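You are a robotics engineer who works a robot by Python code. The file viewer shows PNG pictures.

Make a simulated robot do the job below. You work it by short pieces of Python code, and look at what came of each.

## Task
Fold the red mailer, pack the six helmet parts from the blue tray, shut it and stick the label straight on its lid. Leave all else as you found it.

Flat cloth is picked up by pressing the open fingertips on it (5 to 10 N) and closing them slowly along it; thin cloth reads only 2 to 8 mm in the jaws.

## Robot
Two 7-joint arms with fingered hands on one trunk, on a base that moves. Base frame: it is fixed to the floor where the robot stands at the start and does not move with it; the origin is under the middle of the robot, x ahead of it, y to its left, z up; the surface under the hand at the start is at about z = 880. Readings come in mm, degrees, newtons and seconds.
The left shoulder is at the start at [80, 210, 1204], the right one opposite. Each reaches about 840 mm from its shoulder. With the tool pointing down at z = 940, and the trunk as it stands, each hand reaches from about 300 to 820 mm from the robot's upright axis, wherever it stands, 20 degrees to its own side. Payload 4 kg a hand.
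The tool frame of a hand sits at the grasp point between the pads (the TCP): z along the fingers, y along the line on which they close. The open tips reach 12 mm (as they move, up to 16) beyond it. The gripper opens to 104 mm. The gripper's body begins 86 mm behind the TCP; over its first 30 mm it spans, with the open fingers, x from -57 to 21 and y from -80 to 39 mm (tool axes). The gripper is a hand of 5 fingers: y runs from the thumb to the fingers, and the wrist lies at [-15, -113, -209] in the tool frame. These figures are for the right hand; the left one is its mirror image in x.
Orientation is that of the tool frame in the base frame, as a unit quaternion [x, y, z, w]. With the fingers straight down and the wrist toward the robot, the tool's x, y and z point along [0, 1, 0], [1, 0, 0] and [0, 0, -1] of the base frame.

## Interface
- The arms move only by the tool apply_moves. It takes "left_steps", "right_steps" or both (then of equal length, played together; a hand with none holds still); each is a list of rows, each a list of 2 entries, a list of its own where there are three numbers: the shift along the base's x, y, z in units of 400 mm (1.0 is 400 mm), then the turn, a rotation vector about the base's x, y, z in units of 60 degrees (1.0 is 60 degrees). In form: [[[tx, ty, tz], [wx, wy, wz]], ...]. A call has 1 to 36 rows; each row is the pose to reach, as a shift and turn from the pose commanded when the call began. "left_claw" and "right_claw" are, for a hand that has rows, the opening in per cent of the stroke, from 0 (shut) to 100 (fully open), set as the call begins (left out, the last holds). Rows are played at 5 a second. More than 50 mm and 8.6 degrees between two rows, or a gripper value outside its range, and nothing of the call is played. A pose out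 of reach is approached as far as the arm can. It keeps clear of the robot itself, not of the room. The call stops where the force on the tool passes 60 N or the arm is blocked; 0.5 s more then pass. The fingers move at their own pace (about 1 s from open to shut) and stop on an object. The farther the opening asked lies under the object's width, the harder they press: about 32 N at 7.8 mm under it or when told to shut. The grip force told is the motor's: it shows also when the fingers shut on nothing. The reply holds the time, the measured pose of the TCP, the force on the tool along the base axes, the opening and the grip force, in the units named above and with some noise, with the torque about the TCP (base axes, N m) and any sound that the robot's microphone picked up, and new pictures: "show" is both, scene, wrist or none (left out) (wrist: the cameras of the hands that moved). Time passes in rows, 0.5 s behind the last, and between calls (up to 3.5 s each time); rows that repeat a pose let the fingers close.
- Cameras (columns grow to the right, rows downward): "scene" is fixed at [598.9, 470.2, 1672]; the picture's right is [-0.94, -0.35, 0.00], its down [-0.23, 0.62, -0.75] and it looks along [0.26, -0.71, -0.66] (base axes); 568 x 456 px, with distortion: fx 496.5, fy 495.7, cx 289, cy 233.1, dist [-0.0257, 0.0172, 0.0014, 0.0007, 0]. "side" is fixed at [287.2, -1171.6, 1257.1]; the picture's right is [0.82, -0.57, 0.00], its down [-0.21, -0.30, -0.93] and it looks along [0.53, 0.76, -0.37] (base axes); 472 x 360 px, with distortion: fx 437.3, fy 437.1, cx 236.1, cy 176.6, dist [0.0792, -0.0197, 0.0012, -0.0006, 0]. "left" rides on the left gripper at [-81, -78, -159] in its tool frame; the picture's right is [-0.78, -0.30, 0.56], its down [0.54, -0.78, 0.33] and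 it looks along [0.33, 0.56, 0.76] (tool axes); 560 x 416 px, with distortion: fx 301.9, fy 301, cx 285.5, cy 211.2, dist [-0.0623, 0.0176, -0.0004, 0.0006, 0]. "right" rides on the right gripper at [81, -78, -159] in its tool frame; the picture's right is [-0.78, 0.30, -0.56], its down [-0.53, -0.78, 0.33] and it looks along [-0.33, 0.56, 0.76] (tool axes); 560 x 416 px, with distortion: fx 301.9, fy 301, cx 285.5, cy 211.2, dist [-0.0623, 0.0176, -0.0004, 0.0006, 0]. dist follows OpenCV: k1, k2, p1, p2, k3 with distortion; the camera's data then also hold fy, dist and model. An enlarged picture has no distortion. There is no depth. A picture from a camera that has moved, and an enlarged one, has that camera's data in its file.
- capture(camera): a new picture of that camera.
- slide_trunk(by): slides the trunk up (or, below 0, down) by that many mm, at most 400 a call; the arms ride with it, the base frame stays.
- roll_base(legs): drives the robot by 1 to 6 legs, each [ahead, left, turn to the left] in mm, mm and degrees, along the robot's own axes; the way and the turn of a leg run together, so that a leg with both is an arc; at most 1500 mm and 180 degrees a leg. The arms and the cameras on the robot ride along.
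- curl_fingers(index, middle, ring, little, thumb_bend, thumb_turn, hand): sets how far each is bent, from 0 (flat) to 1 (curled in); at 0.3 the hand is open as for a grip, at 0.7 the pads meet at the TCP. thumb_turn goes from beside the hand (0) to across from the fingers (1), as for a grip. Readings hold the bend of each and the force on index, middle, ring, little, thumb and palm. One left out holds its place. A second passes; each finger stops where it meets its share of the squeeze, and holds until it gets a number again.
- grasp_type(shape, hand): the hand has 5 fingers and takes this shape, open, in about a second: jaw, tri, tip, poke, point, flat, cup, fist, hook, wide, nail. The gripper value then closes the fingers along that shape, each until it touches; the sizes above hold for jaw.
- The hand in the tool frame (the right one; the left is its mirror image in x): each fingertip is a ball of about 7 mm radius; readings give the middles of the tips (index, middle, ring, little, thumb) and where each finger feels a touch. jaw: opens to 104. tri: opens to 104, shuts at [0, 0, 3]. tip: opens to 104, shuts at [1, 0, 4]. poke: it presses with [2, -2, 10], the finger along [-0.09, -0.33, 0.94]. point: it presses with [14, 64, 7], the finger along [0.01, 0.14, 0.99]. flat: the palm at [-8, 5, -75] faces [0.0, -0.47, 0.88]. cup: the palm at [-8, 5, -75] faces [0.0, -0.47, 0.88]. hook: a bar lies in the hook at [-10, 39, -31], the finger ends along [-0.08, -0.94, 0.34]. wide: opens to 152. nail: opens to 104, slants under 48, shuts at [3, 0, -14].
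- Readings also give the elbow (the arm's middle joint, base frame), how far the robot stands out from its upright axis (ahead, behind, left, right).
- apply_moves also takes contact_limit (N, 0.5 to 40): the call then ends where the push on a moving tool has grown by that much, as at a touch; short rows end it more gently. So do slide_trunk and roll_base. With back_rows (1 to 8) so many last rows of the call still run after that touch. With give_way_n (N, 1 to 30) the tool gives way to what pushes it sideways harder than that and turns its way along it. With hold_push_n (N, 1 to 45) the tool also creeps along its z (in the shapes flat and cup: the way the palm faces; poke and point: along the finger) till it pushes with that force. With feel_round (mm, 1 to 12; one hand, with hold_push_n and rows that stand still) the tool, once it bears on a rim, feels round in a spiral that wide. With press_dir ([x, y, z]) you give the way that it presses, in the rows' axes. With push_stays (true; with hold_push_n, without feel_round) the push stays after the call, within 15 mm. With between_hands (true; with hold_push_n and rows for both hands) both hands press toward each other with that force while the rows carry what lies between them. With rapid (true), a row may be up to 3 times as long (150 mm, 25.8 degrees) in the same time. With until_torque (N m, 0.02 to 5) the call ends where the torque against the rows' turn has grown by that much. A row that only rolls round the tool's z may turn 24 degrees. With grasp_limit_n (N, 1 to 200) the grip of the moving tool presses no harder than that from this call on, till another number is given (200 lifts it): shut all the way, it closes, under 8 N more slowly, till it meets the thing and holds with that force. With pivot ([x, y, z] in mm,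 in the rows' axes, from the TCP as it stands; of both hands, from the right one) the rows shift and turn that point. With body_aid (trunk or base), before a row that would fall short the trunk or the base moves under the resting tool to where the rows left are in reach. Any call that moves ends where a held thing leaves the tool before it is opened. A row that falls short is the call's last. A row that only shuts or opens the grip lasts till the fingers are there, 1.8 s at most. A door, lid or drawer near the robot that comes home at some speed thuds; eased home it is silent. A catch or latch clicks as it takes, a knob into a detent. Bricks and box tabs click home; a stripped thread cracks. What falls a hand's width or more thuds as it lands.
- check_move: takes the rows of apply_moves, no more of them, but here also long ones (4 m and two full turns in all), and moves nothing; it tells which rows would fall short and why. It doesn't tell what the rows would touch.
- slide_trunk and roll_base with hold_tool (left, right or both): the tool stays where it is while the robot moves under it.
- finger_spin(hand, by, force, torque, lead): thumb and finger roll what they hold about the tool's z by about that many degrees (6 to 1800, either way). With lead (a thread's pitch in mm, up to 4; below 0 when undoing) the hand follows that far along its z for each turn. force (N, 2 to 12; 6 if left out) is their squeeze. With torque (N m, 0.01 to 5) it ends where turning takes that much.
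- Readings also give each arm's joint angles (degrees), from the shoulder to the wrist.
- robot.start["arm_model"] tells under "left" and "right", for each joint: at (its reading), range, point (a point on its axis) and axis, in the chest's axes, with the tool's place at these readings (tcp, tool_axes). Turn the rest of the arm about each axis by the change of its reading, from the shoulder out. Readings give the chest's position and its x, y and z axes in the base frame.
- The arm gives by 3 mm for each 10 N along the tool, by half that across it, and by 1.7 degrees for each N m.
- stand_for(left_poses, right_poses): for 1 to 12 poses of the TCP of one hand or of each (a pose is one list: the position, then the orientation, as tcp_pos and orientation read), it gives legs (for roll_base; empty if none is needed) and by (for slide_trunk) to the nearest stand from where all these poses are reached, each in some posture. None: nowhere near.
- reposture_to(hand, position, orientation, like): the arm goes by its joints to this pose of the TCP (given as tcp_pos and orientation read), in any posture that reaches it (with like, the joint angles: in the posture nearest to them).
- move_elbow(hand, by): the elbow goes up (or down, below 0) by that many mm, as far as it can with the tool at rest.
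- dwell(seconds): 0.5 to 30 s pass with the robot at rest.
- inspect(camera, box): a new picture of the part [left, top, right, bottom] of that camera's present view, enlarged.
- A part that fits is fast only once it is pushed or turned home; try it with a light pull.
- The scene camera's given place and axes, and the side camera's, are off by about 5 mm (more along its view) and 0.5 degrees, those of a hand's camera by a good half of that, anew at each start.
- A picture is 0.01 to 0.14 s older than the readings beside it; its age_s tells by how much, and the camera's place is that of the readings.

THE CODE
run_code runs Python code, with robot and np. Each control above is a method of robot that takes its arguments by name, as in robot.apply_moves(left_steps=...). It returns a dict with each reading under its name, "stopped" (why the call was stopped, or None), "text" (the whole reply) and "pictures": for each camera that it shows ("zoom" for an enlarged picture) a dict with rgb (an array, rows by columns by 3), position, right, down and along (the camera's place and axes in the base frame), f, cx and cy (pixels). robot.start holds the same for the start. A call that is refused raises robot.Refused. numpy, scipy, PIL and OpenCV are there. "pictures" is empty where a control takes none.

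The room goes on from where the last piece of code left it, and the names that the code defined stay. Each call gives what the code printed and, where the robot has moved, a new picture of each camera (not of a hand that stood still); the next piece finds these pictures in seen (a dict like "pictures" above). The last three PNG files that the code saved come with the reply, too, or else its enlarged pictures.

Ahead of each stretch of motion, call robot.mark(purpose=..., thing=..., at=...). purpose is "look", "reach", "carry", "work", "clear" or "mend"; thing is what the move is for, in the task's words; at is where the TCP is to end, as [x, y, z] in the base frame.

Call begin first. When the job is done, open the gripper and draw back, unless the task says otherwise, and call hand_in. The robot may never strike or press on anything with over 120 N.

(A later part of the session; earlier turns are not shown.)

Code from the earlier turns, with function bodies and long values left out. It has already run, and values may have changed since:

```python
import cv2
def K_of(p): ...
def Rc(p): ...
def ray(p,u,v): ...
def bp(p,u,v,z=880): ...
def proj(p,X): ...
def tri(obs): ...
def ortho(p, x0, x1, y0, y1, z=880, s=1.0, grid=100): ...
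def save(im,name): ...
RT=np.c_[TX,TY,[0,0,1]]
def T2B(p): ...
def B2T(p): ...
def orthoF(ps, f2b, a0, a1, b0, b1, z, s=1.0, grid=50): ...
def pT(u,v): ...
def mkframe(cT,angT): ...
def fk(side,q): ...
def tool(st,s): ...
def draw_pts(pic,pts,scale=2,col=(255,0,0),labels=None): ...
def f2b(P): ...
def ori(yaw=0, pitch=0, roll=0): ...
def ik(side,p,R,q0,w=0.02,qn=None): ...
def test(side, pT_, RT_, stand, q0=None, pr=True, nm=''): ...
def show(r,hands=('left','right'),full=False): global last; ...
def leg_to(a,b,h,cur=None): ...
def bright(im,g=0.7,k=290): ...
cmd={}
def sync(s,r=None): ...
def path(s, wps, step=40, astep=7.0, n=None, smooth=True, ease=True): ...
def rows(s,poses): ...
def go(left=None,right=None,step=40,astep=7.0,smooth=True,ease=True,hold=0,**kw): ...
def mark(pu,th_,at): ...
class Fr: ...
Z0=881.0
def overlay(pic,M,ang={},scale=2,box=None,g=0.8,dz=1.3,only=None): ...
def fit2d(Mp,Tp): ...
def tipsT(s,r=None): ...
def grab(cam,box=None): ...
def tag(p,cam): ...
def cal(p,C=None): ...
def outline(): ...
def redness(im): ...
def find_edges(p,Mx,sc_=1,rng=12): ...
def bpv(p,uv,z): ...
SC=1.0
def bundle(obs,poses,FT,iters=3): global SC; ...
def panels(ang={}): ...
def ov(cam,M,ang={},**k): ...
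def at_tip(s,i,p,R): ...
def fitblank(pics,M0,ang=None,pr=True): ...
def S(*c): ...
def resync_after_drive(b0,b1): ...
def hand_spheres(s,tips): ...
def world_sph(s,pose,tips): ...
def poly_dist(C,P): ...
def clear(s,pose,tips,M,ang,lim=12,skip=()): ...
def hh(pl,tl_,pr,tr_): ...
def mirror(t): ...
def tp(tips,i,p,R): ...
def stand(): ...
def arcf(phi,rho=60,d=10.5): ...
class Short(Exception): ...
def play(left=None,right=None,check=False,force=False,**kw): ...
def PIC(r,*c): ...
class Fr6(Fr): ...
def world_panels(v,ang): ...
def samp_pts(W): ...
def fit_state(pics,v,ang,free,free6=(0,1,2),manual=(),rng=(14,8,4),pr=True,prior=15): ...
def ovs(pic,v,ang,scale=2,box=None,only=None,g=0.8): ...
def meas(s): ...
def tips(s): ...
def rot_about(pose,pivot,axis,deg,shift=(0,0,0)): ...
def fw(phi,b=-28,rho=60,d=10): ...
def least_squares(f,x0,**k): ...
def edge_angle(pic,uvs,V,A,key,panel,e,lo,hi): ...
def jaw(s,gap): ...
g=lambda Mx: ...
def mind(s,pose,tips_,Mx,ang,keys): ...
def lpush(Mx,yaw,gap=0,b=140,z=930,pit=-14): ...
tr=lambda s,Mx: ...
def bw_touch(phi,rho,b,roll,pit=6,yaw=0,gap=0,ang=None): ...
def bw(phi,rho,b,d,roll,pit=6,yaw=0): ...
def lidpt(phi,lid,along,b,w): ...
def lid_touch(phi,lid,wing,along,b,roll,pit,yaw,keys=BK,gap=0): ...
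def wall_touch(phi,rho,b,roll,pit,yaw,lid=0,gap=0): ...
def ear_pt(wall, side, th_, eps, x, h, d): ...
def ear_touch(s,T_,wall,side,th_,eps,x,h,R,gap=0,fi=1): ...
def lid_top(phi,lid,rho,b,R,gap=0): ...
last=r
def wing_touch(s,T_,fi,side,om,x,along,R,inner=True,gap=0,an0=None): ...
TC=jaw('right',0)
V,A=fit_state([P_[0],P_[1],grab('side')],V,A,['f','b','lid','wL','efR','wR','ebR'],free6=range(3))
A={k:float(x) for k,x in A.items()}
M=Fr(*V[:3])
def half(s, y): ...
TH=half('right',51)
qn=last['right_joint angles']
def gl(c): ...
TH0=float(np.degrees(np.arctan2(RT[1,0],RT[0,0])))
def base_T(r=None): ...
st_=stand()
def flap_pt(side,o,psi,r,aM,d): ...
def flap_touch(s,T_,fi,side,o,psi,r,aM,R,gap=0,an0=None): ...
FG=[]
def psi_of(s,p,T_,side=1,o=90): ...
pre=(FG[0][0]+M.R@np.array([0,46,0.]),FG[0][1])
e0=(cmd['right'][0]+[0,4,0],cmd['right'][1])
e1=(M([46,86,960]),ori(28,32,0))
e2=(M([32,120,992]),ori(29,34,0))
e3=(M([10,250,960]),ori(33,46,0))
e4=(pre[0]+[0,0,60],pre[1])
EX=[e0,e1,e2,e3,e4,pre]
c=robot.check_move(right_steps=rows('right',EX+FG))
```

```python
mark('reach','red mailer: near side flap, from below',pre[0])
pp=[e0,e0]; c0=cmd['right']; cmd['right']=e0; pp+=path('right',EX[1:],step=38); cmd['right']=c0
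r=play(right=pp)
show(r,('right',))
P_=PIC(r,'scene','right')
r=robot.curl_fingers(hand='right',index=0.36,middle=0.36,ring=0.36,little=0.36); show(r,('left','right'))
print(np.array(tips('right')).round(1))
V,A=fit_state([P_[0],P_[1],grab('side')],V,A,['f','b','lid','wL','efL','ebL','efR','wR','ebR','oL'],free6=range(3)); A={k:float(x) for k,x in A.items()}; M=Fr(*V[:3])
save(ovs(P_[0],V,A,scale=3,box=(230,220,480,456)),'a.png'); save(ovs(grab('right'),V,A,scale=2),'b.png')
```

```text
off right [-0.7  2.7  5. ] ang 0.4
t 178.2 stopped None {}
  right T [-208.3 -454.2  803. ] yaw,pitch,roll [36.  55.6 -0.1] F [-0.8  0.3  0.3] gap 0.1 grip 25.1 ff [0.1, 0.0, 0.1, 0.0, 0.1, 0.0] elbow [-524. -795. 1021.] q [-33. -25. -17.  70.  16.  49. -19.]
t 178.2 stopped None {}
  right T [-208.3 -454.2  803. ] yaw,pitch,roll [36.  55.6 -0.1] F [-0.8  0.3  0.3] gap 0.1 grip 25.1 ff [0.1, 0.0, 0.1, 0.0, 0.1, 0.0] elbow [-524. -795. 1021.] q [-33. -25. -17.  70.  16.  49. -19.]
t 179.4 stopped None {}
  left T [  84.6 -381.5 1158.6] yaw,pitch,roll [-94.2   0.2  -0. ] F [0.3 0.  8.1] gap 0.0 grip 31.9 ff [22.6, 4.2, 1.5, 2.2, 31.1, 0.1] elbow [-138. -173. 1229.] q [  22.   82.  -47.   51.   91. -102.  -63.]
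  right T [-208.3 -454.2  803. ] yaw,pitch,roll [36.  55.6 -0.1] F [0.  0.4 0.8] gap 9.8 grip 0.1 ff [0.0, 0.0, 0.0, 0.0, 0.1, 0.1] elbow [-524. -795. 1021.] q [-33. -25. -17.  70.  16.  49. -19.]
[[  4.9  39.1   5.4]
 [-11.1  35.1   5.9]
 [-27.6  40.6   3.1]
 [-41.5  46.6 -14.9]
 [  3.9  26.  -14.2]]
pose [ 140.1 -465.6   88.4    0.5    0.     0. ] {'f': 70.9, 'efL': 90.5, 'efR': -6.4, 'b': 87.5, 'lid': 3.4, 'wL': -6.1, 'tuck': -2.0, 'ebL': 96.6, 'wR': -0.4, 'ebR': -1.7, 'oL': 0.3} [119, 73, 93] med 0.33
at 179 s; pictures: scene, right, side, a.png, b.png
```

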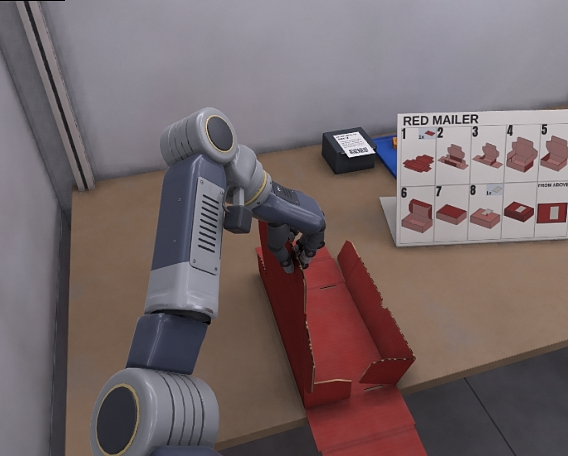

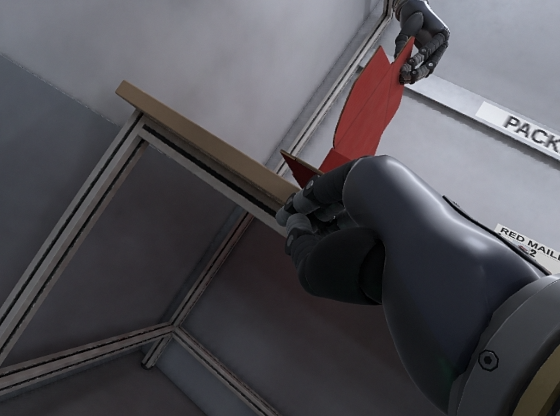

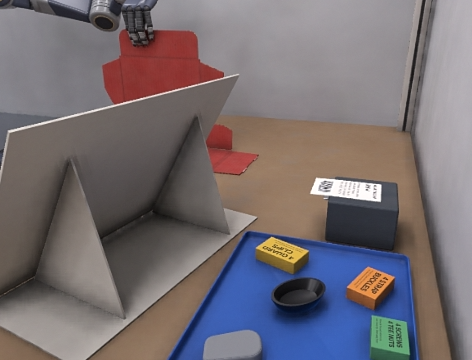

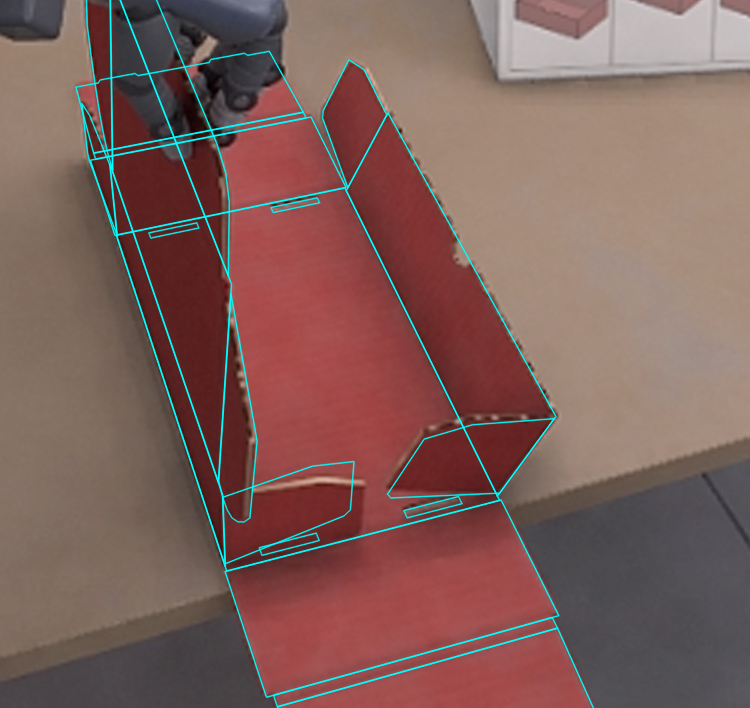

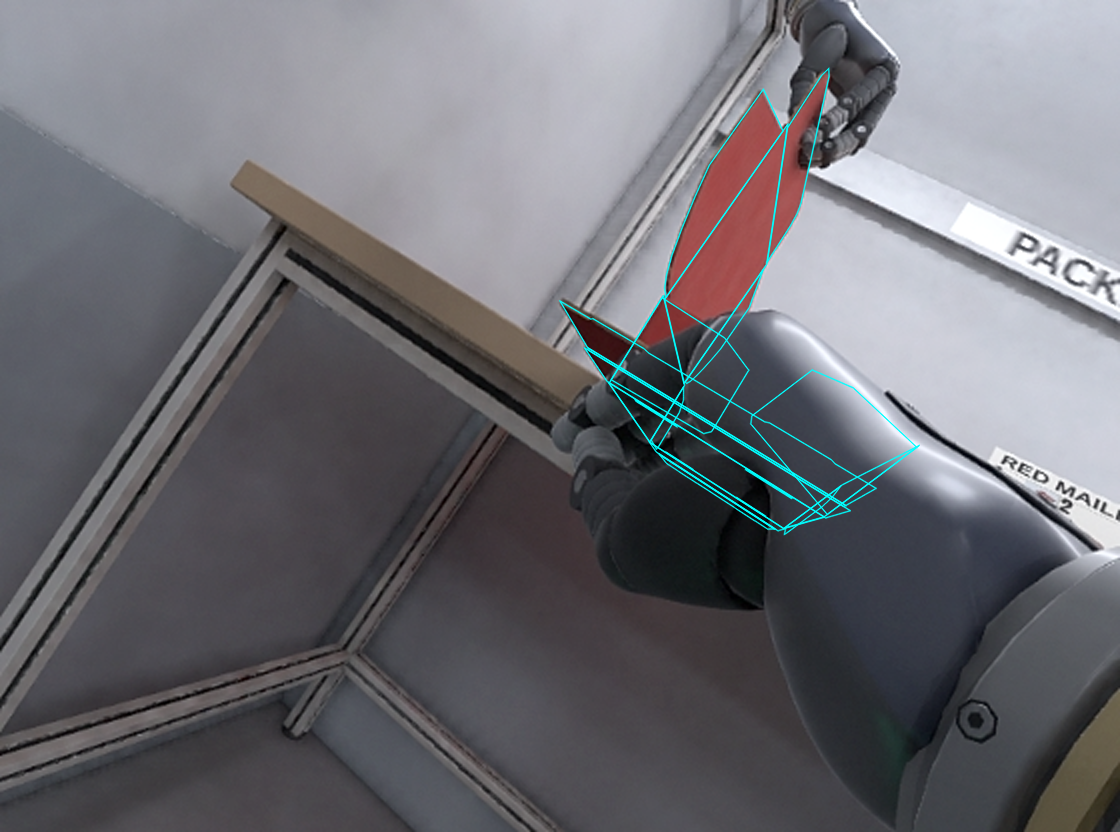

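```python
print([ (k,r[k]) for k in r if k.startswith('right') and ('bend' in k or 'finger' in k)])
print([ (k,r[k]) for k in r if k.startswith('left') and ('bend' in k or 'finger' in k)])
A['ebL']=85
```

```text
[('right_finger_gap', 9.8), ('right_bend', [0.43, 0.47, 0.44, 0.43, 0.82, 1.0]), ('right_finger forces', [0.0, 0.0, 0.0, 0.0, 0.1, 0.1]), ('right_fingertips', [[4.9, 39.1, 5.4], [-11.1, 35.1, 5.9], [-27.6, 40.6, 3.1], [-41.5, 46.6, -14.9], [3.9, 26.0, -14.2]])]
[('left_finger_gap', 0.0), ('left_bend', [0.71, 0.72, 0.71, 0.72, 0.68, 1.0]), ('left_finger forces', [22.6, 4.2, 1.5, 2.2, 31.1, 0.1]), ('left_fingertips', [[-6.3, 1.9, 3.9], [11.2, 2.9, 2.1], [27.0, 1.6, 1.0], [42.6, 1.0, -13.4], [-0.5, -8.5, 3.7]])]
at 179 s; pictures: none, as the robot has not moved
```

```python
r=robot.curl_fingers(hand='right',index=0.35,middle=0.35,ring=0.35,little=0.35,thumb_bend=0.68); show(r,('right',))
print(r['right_bend'],np.array(tips('right')).round(1))
```

```text
t 180.3 stopped None {}
  right T [-208.3 -454.2  803. ] yaw,pitch,roll [36.  55.6 -0.1] F [0.3 0.7 0.7] gap 47.2 grip 0.1 ff [0.0, 0.1, 0.0, 0.0, 0.0, 0.1] elbow [-524. -795. 1021.] q [-33. -25. -17.  70.  16.  49. -19.]
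[0.35, 0.35, 0.35, 0.36, 0.7, 1.0] [[  5.7  52.4   4.3]
 [-10.4  53.3   4. ]
 [-26.8  52.5   0.8]
 [-43.6  52.5 -16.2]
 [ -4.6  -8.4   3. ]]
at 180 s; pictures: scene, right, side
```

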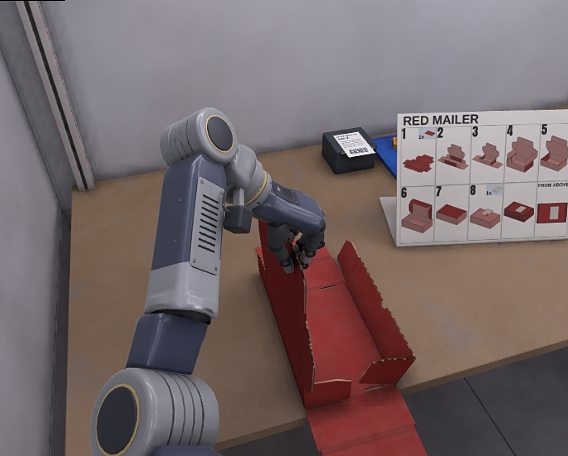

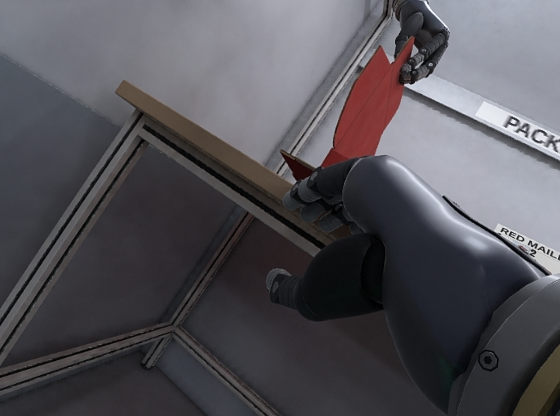

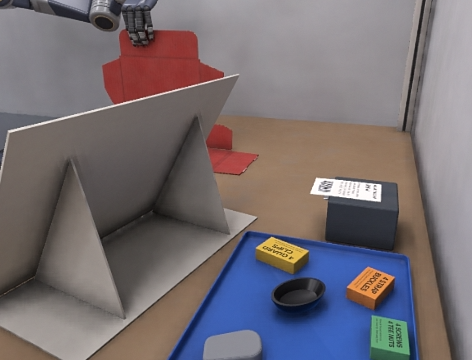

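```python
TH=np.array(tips('right'))
mark('work','red mailer: near side wall, raised',FG[4][0])
r=go(right=FG[:5],step=26,astep=5)
show(r)
P_=PIC(r,'scene','right')
A['oL']=84;A['iL']=28
V,A=fit_state([P_[0],P_[1],grab('side')],V,A,['f','b','lid','wL','efR','wR','ebR','oL','iL'],free6=range(3)); A={k:float(x) for k,x in A.items()}; M=Fr(*V[:3])
save(ovs(P_[0],V,A,scale=3,box=(230,220,480,456)),'a.png'); save(ovs(P_[1],V,A,scale=2),'b.png')
```

```text
  off right [-1.7  0.4 -3.5] ang 0.2
t 183.9 stopped None {}
  right T [ -31.6 -458.1  976.4] yaw,pitch,roll [24.  41.8 -0.1] F [-1.6  0.2  1.9] gap 48.5 grip 0.9 ff [0.0, 0.0, 1.4, 0.0, 0.0, 0.0] elbow [-517. -647. 1008.] q [ 41. -22. -62. 107.   2. -18. -22.]
t 183.9 stopped None {}
  left T [  84.6 -381.  1158.6] yaw,pitch,roll [-94.1   0.2  -0. ] F [-0.4 -0.2  7.6] gap 0.0 grip 32.3 ff [22.8, 3.9, 1.1, 2.3, 30.7, 0.0] elbow [-138. -173. 1229.] q [  22.   82.  -47.   51.   91. -102.  -63.]
  right T [ -31.6 -458.1  976.4] yaw,pitch,roll [24.  41.8 -0.1] F [-1.6  0.2  1.9] gap 48.5 grip 0.9 ff [0.0, 0.0, 1.4, 0.0, 0.0, 0.0] elbow [-517. -647. 1008.] q [ 41. -22. -62. 107.   2. -18. -22.]
pose [ 140.  -465.2   88.4    0.5    0.     0. ] {'f': 70.4, 'efL': 90.5, 'efR': -6.1, 'b': 89.7, 'lid': 0.4, 'wL': -6.6, 'tuck': -2.0, 'ebL': 85.0, 'wR': -0.5, 'ebR': -2.3, 'oL': 90.0, 'iL': 18.9} [111, 87, 100] med 0.41
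at 184 s; pictures: scene, right, side, a.png, b.png
```

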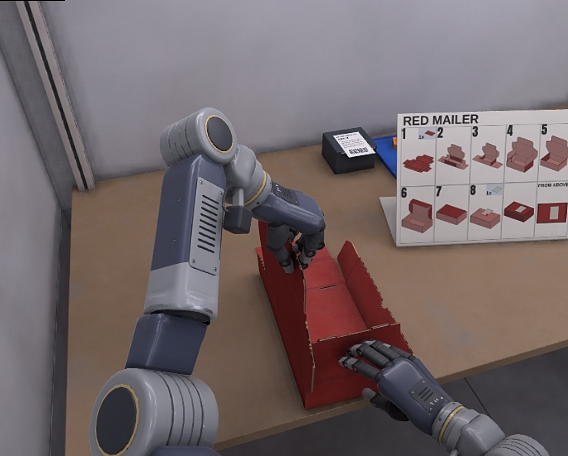

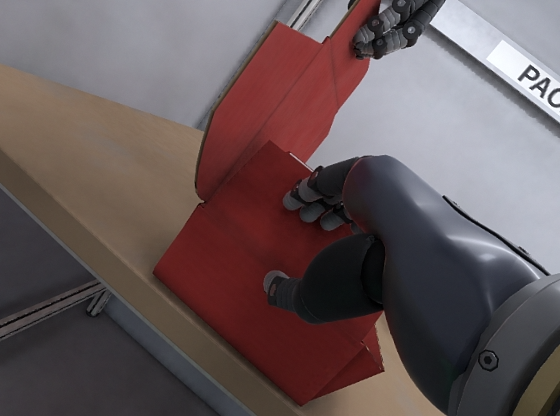

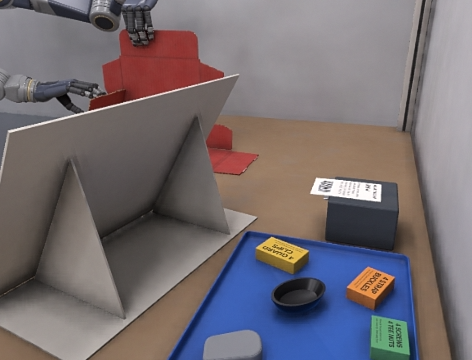

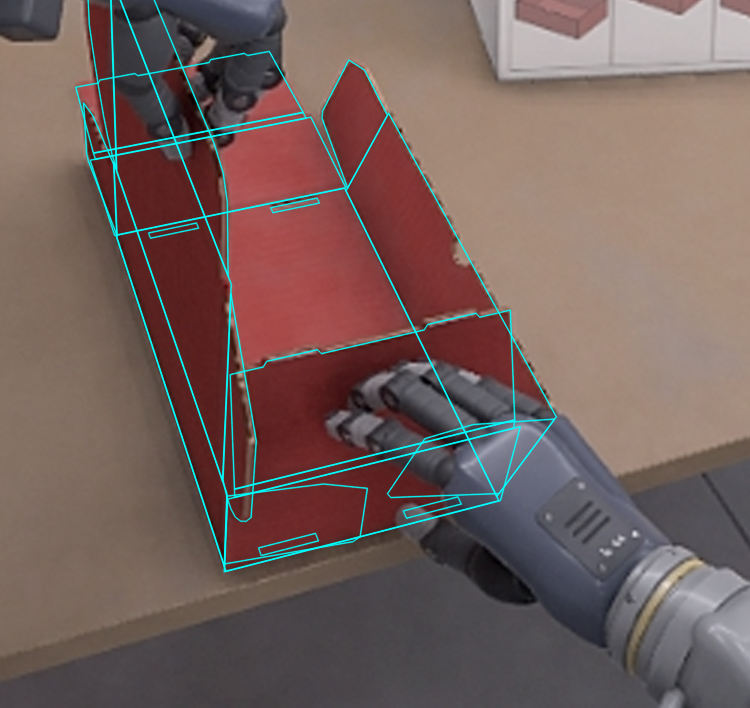

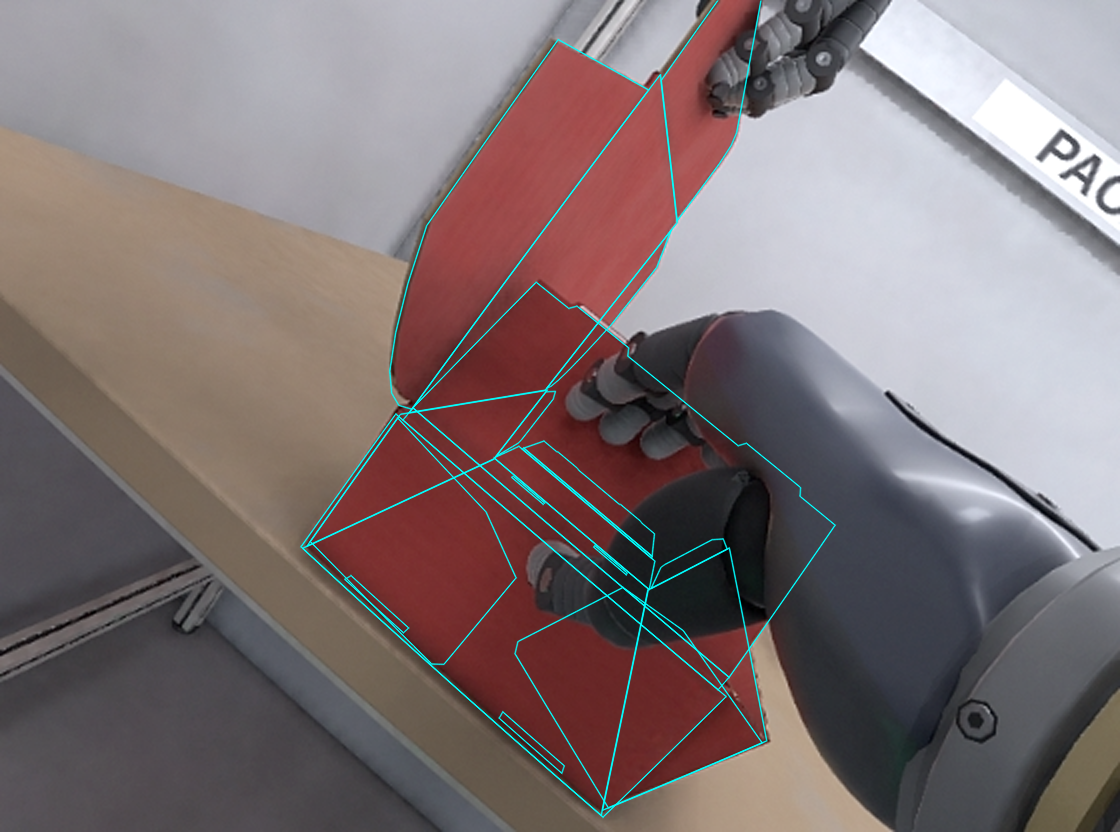

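```python
TH=np.array(tips('right')); print(TH.round(1))
G2=[]
for o,psi,rr,aM,yaw,pit,gap in ((90,48,47,10,18,34,0),(90,75,45,6,14,22,0)):
    p,m,d,an=flap_touch('right',TH,1,1,o,psi,rr,aM,ori(yaw,pit,0),gap); G2.append(p)
for z,yaw,pit,aM in ((954,11,11,4),(938,8,6,4)):
    p=tp(TH,4,M([aM,141.5,z]),ori(yaw,pit,0)); G2.append(p); psi,w=psi_of('right',p,TH)
    print(psi,w,M.inv(p[0]).round(0),clear('right',p,TH,M,{**A,'oL':90,'iL':psi},lim=16))
mark('work','red mailer: near inner wall, rolled over',G2[-1][0])
r=go(right=G2,step=12,astep=4)
show(r)
P_=PIC(r,'scene','right')
A['oL']=90;A['iL']=125;A['f']=78
V,A=fit_state([P_[0],P_[1],grab('side')],V,A,['f','b','lid','wL','efR','wR','ebR','oL'],free6=range(3)); A={k:float(x) for k,x in A.items()}; M=Fr(*V[:3])
save(ovs(P_[0],V,A,scale=3,box=(230,220,480,456)),'a.png'); save(ovs(P_[1],V,A,scale=2),'b.png')
```

```text
[[  5.7  52.4   4.3]
 [-10.4  53.3   4. ]
 [-27.8  55.8  -0.1]
 [-42.3  52.  -16.5]
 [ -3.1 -10.    2.9]]
97.0 idxT [  9. 133. 959.] ['ebL-thT 6', 'oL-thT 1', 'oL-th 9', 'sL-thT 1', 'sL-th 9', 'iL-idxT 0', 'iL-midT 1', 'iL-ringT 6']
122.0 idxT [  9. 133. 942.] ['ebL-thT -3', 'ebL-th 6', 'oL-thT 1', 'oL-th 5', 'sL-th 5', 'sL-thT 12', 'iL-idxT 0', 'iL-midT 2', 'iL-idx 8']
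  off right [ 2.9 -0.3  9.9] ang 1.9
t 188.1 stopped None {}
  right T [  10.7 -453.2  951.8] yaw,pitch,roll [ 7.4  7.8 -0.1] F [-1.3 -2.3 13.9] gap 49.0 grip 6.1 ff [3.4, 9.4, 0.1, 0.0, 0.0, 0.0] elbow [-265. -726. 1020.] q [ -2.  31. -51.  92.  -8. -80.  47.]
t 188.1 stopped None {}
  left T [  86.5 -382.3 1158.1] yaw,pitch,roll [-93.8   0.1   0.1] F [ 0.9 -0.2  8.5] gap 0.0 grip 31.6 ff [24.4, 3.0, 0.8, 0.5, 29.3, 0.1] elbow [-139. -170. 1229.] q [  22.   82.  -47.   52.   90. -102.  -63.]
  right T [  10.7 -453.2  951.8] yaw,pitch,roll [ 7.4  7.8 -0.1] F [-1.3 -2.3 13.9] gap 49.0 grip 6.1 ff [3.4, 9.4, 0.1, 0.0, 0.0, 0.0] elbow [-265. -726. 1020.] q [ -2.  31. -51.  92.  -8. -80.  47.]
pose [ 144.4 -459.    91.     0.5    0.     0. ] {'f': 92.6, 'efL': 90.5, 'efR': -6.4, 'b': 89.4, 'lid': 2.3, 'wL': -6.1, 'tuck': -2.0, 'ebL': 85.0, 'wR': -2.4, 'ebR': -1.5, 'oL': 90.0, 'iL': 125.0} [93, 105, 87] med 0.58
at 188 s; pictures: scene, right, side, a.png, b.png
```

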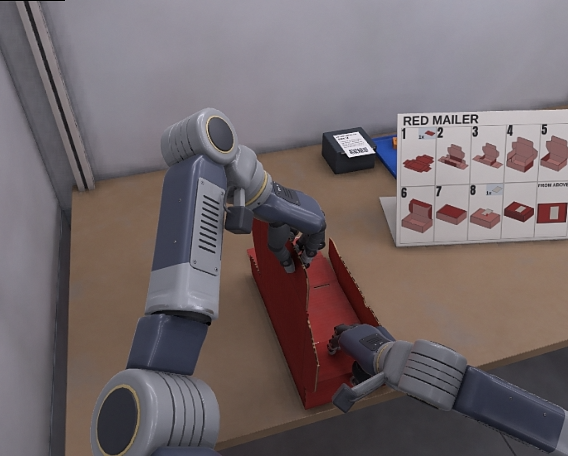

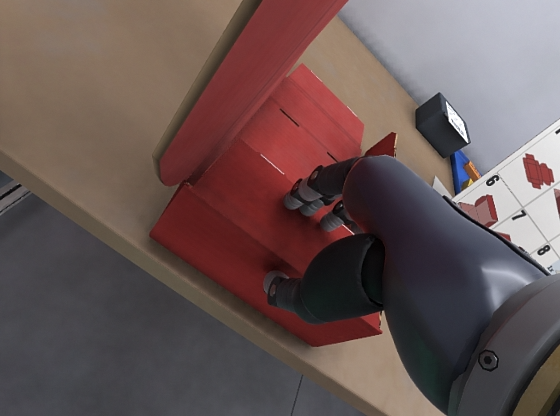

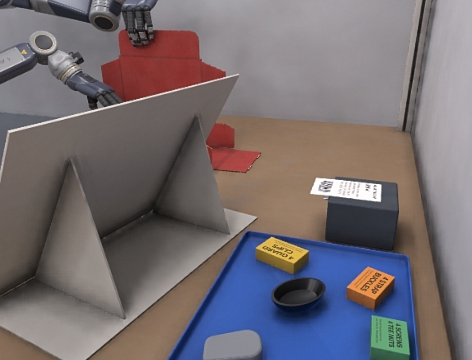

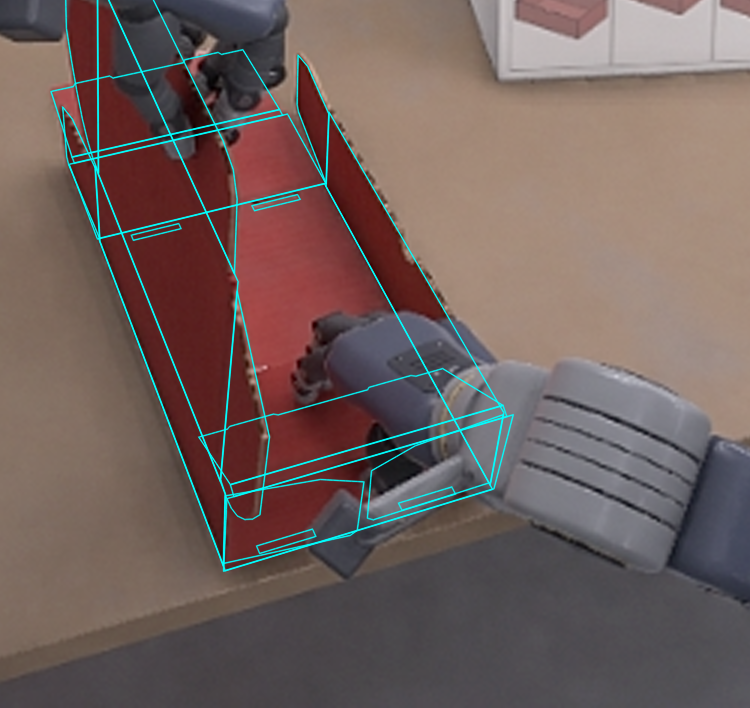

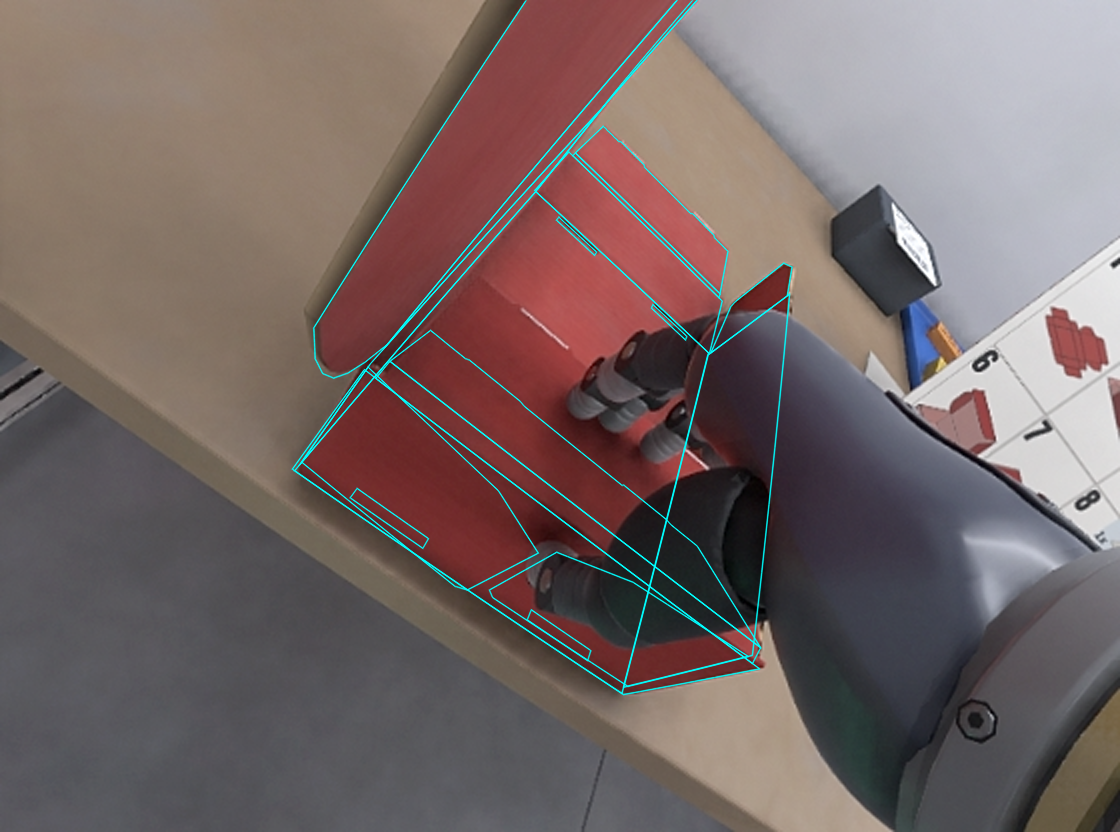

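```python
A['iL']=102
pl=grab('left'); z1=grab('scene',(280,290,420,420)); z2=grab('right',(130,110,400,360))
save(bright(pl['rgb']),'a.png'); save(bright(z1['rgb']),'b.png'); save(ovs(z2,V,A,scale=1.5,only=('iL','sL','oL','f','b')),'c.png')
print(r['right_touches'] if 'right_touches' in r else [k for k in r])
```

```text
['stopped', 'text', 'time', 'left_tcp_pos', 'left_orientation', 'left_ft_force', 'left_still pressing with', 'left_wrist_torque', 'left_finger_gap', 'left_grasp_force', 'left_shape', 'left_bend', 'left_finger forces', 'left_fingertips', 'left_touch', 'left_joint angles', 'left_elbow', 'right_tcp_pos', 'right_orientation', 'right_ft_force', 'right_wrist_torque', 'right_finger_gap', 'right_grasp_force', 'right_shape', 'right_bend', 'right_finger forces', 'right_fingertips', 'right_touch', 'right_joint angles', 'right_elbow', "right joints allow a turn about the tool's z of", 'trunk travel left (down, up)', 'robot x, y, heading', 'stands out', 'chest position', 'chest axes', 'pictures']
at 188 s; pictures: a.png, b.png, c.png
```

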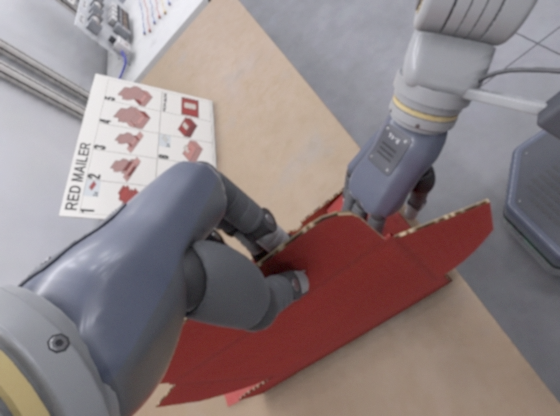

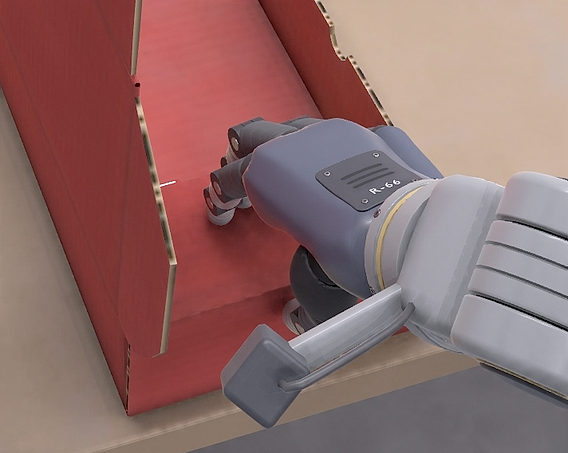

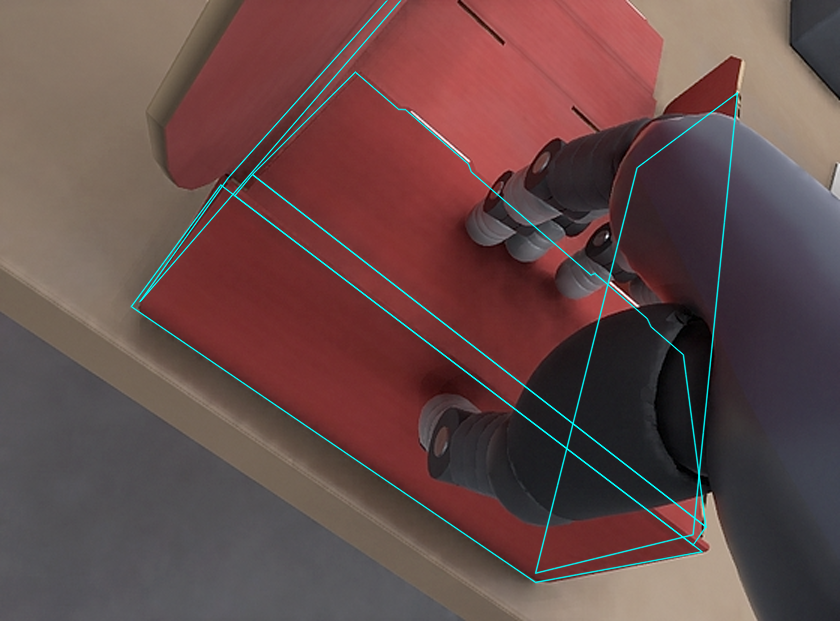

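```python
cmd['right']=G2[-1]
mark('mend','red mailer: front ear caught under the inner wall',meas('right')[0])
r=robot.curl_fingers(hand='right',thumb_bend=0.1); show(r)
TW=np.array(tips('right')); print(r['right_bend'],TW.round(1),r['right_touch'])
tw=M.inv(tipsT('right')); print(tw.round(1))
A['iL']=101
nI=M.R@np.array([0,-np.sin(np.radians(11)),np.cos(np.radians(11))]); piv=tipsT('right')[1]
for dg in (0,20,35,45,55,65,75,85):
    q=rot_about(meas('right'),piv,nI,dg)
    print(dg,'thumb',M.inv(q[0]+q[1]@TW[4]).round(0),clear('right',q,TW,M,A,lim=14),hh(cmd['left'],jaw('left',0),q,TW))
```

```text
t 189.4 stopped None {}
  left T [  86.5 -381.9 1158.1] yaw,pitch,roll [-93.8   0.1   0.1] F [0.8 1.5 8.3] gap 0.0 grip 31.8 ff [24.3, 3.1, 0.8, 0.8, 29.3, 0.0] elbow [-139. -170. 1229.] q [  22.   82.  -47.   51.   91. -102.  -63.]
  right T [  10.9 -452.7  951.7] yaw,pitch,roll [7.4 7.6 0.2] F [-1.8 -2.3 13.8] gap 113.0 grip 6.6 ff [14.0, 0.1, 0.0, 0.0, 0.1, 0.1] elbow [-265. -726. 1020.] q [ -2.  31. -50.  92.  -8. -80.  47.]
[0.33, 0.29, 0.35, 0.35, 0.04, 1.0] [[  5.7  52.4   4.3]
 [ -4.2  59.9   3.8]
 [-28.4  53.3  -0.4]
 [-42.3  52.  -16.5]
 [-12.  -73.   -6.2]] [[5.4, 52.4, 8.0], None, None, None, None]
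[[ 20.2  81.8 954.4]
 [ 11.2  73.4 955.9]
 [-13.7  77.7 959.1]
 [-27.9  79.6 974.8]
 [-11.4 204.7 948.1]]
0 thumb [-11. 205. 948.] ['iL-idxT -7', 'iL-midT -4', 'iL-ringT -1'] idxT/palm 121
20 thumb [-54. 190. 945.] ['iL-idxT -7', 'iL-midT -4', 'iL-ringT -1'] idxT/palm 131
35 thumb [-80. 169. 941.] ['iL-idxT -7', 'iL-midT -4', 'iL-ringT -1'] idxT/palm 138
45 thumb [-95. 152. 938.] ['f-th 12', 'efL-th 13', 'oL-th 8', 'oL-thT 14', 'sL-th 10', 'iL-idxT -7', 'iL-midT -4', 'iL-ringT -1'] idxT/idx 142
55 thumb [-106.  133.  934.] ['f-th 10', 'efL-th 10', 'oL-th 5', 'oL-thT 11', 'sL-th 9', 'iL-idxT -7', 'iL-midT -4', 'iL-ringT -1'] idxT/idx 146
65 thumb [-114.  112.  930.] ['iL-idxT -7', 'iL-midT -4', 'iL-ringT -1'] idxT/idx 149
75 thumb [-118.   91.  926.] ['iL-idxT -7', 'iL-midT -4', 'iL-ringT -1'] idxT/idx 152
85 thumb [-118.   68.  922.] ['iL-idxT -7', 'iL-midT -4', 'iL-ringT -0'] midT/mid 153
at 189 s; pictures: scene, right, side
```

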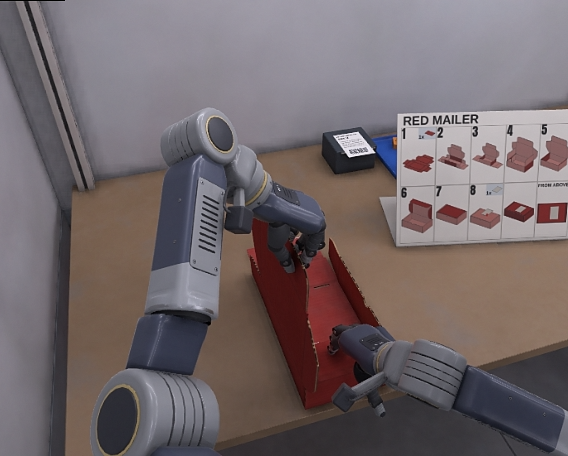

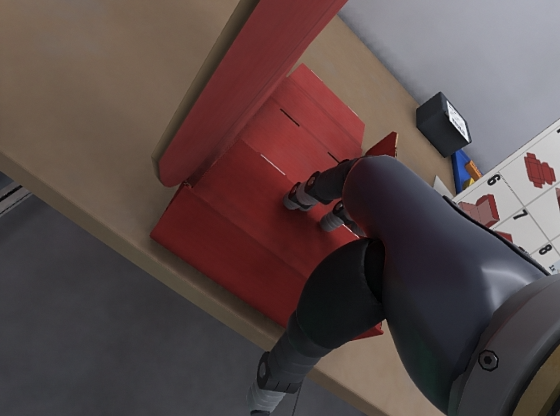

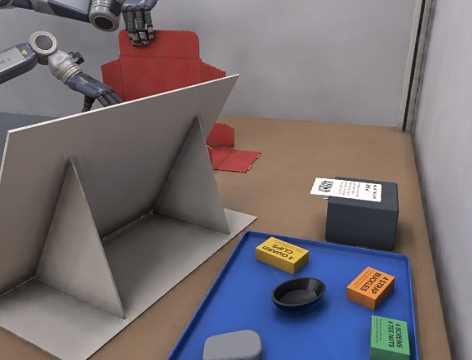

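```python
z1=grab('scene',(300,325,360,373)); z2=grab('right',(230,130,330,204)); z3=grab('right',(140,150,260,239))
save(cv2.resize(bright(z1['rgb']),None,fx=1.5,fy=1.5),'a.png'); save(cv2.resize(bright(z2['rgb']),None,fx=1.5,fy=1.5),'b.png'); save(cv2.resize(bright(z3['rgb']),None,fx=1.5,fy=1.5),'c.png')
```

```text
at 189 s; pictures: a.png, b.png, c.png
```

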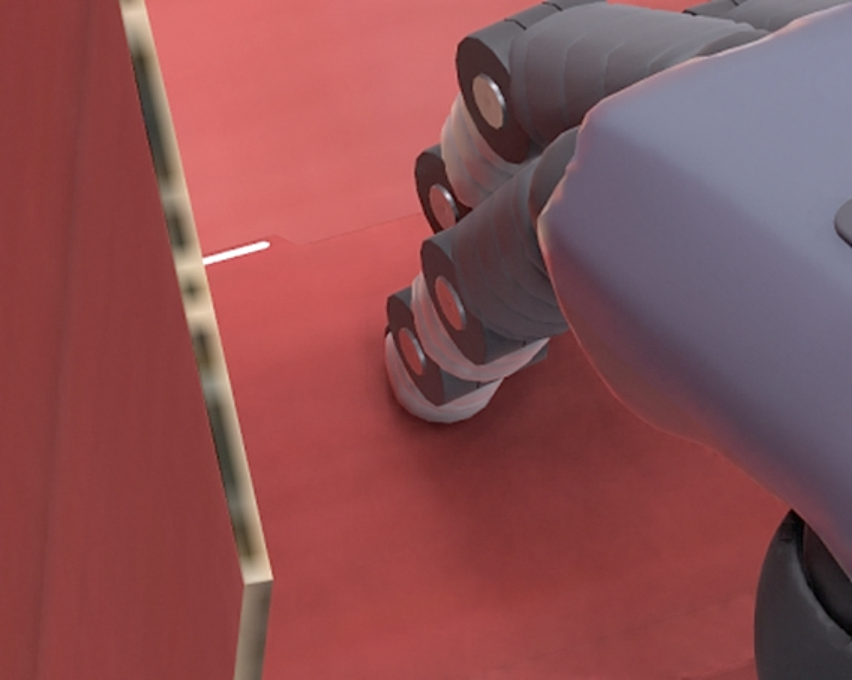

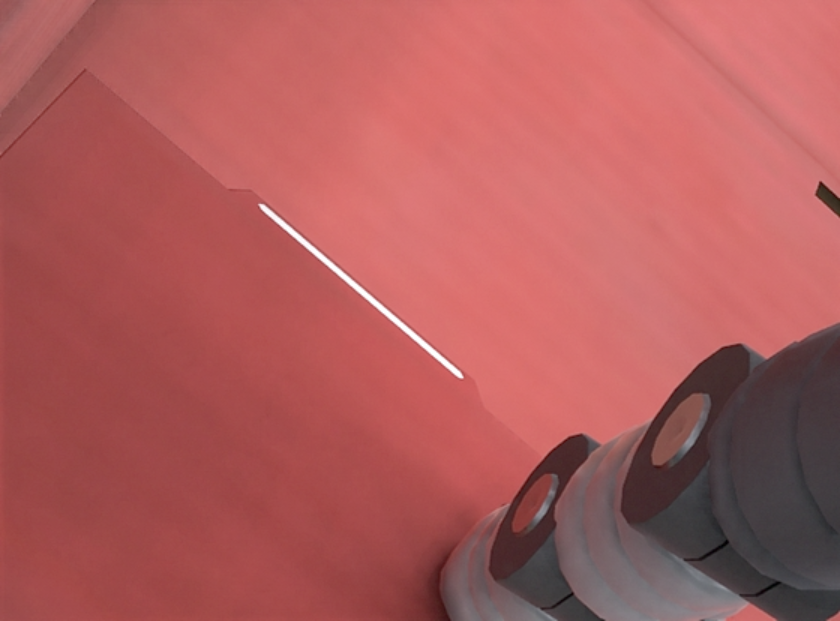

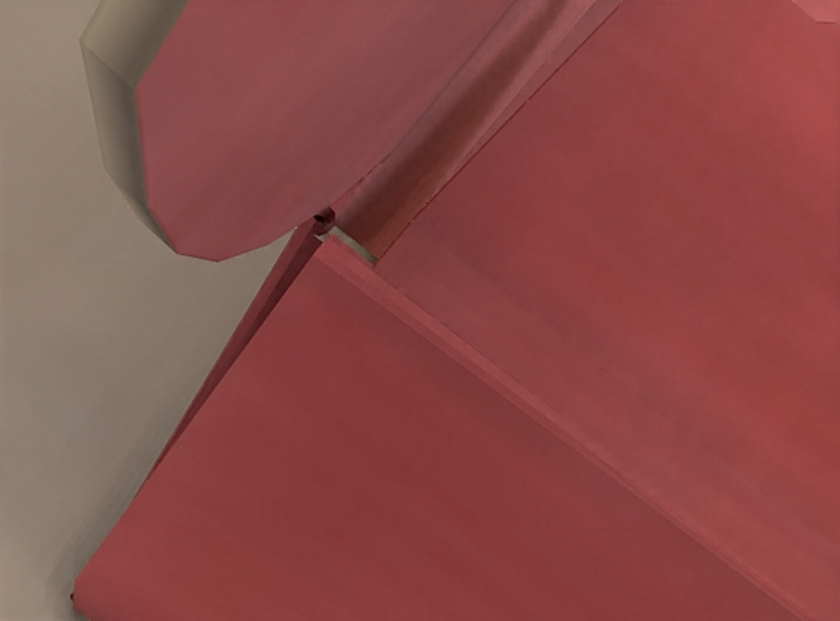

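```python
X,res_=tri([(cal(z1),268/1.5,245/1.5),(cal(z2),461/1.5,376/1.5)]); print(M.inv(B2T(X)).round(1),res_)
def on_plane(pic,u,v,ax,val):
    q=cal(pic); o=M.inv(B2T(q['position'])); d=M.inv(B2T(q['position']+100*ray(q,u,v)))-o; return o+d*(val-o[ax])/d[ax]
print('O top corner',on_plane(z3,318/1.5,252/1.5,0,85.3).round(1),'O bottom',on_plane(z3,76/1.5,600/1.5,0,85.3).round(1))
print('strip corner',on_plane(z3,376/1.5,266/1.5,0,81.3).round(1),'I tip corner',on_plane(z2,85/1.5,70/1.5,0,78.4).round(1))
print('white ends',on_plane(z2,261/1.5,206/1.5,2,M.inv(B2T(X))[2]).round(1))
```

```text
[ 32.8  55.  951.5] [0. 0.]
O top corner [ 85.3 120.3 946.3] O bottom [ 85.3  86.9 798.6]
strip corner [ 81.3  89.4 910. ] I tip corner [  78.4  403.  1238.5]
white ends [ 57.7  55.3 951.5]
at 189 s; pictures: none, as the robot has not moved
```

```python
z1=grab('right',(280,250,420,354)); z2=grab('scene',(350,300,430,364)); z3=grab('left',(280,170,400,259))
save(cv2.resize(bright(z1['rgb']),None,fx=1.5,fy=1.5),'a.png'); save(cv2.resize(bright(z2['rgb']),None,fx=1.5,fy=1.5),'b.png'); save(cv2.resize(bright(z3['rgb']),None,fx=1.5,fy=1.5),'c.png')
print(r['right_wrist_torque'])
```

```text
[-0.48, -0.6, -0.07]
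at 189 s; pictures: a.png, b.png, c.png
```

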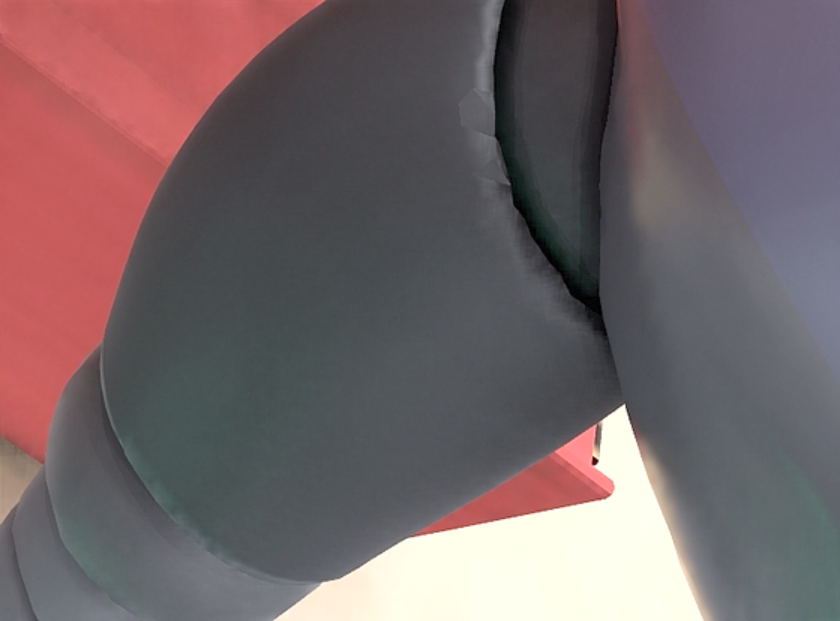

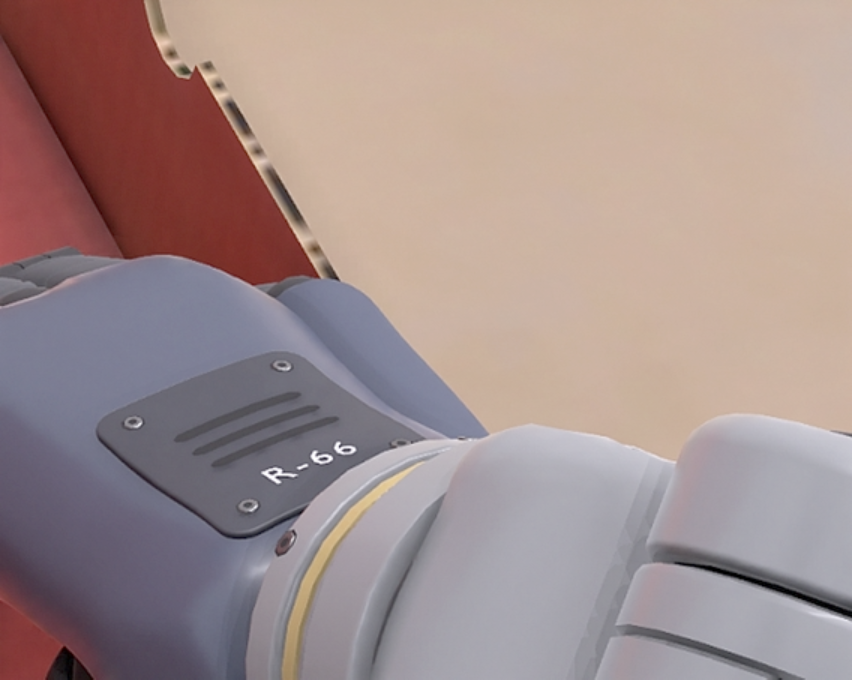

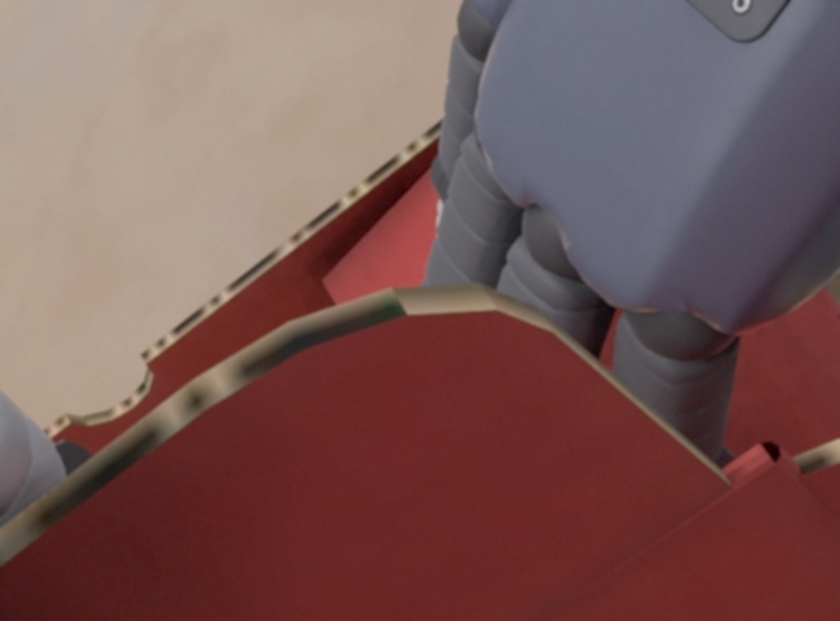

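```python
print('I corner',on_plane(z3,324/1.5,283/1.5,0,-78.4).round(1),on_plane(z3,434/1.5,168/1.5,0,-79.5).round(1))
print('wall top',on_plane(z3,300/1.5,240/1.5,2,956.4).round(1), 'notch corner',on_plane(z3,145/1.5,355/1.5,2,956.4).round(1))
print('O front top corner',on_plane(z1,612/1.5,487/1.5,0,-85.3).round(1),'strip corner',on_plane(z1,594/1.5,464/1.5,0,-81.3).round(1))
```

```text
I corner [-78.4  50.5 944. ] [-79.5  85.1 951.9]
wall top [-82.8  53.6 956.4] notch corner [-83.8  10.5 956.4]
O front top corner [-85.3 128.6 960.5] strip corner [-81.3 127.8 960.9]
at 189 s; pictures: none, as the robot has not moved
```

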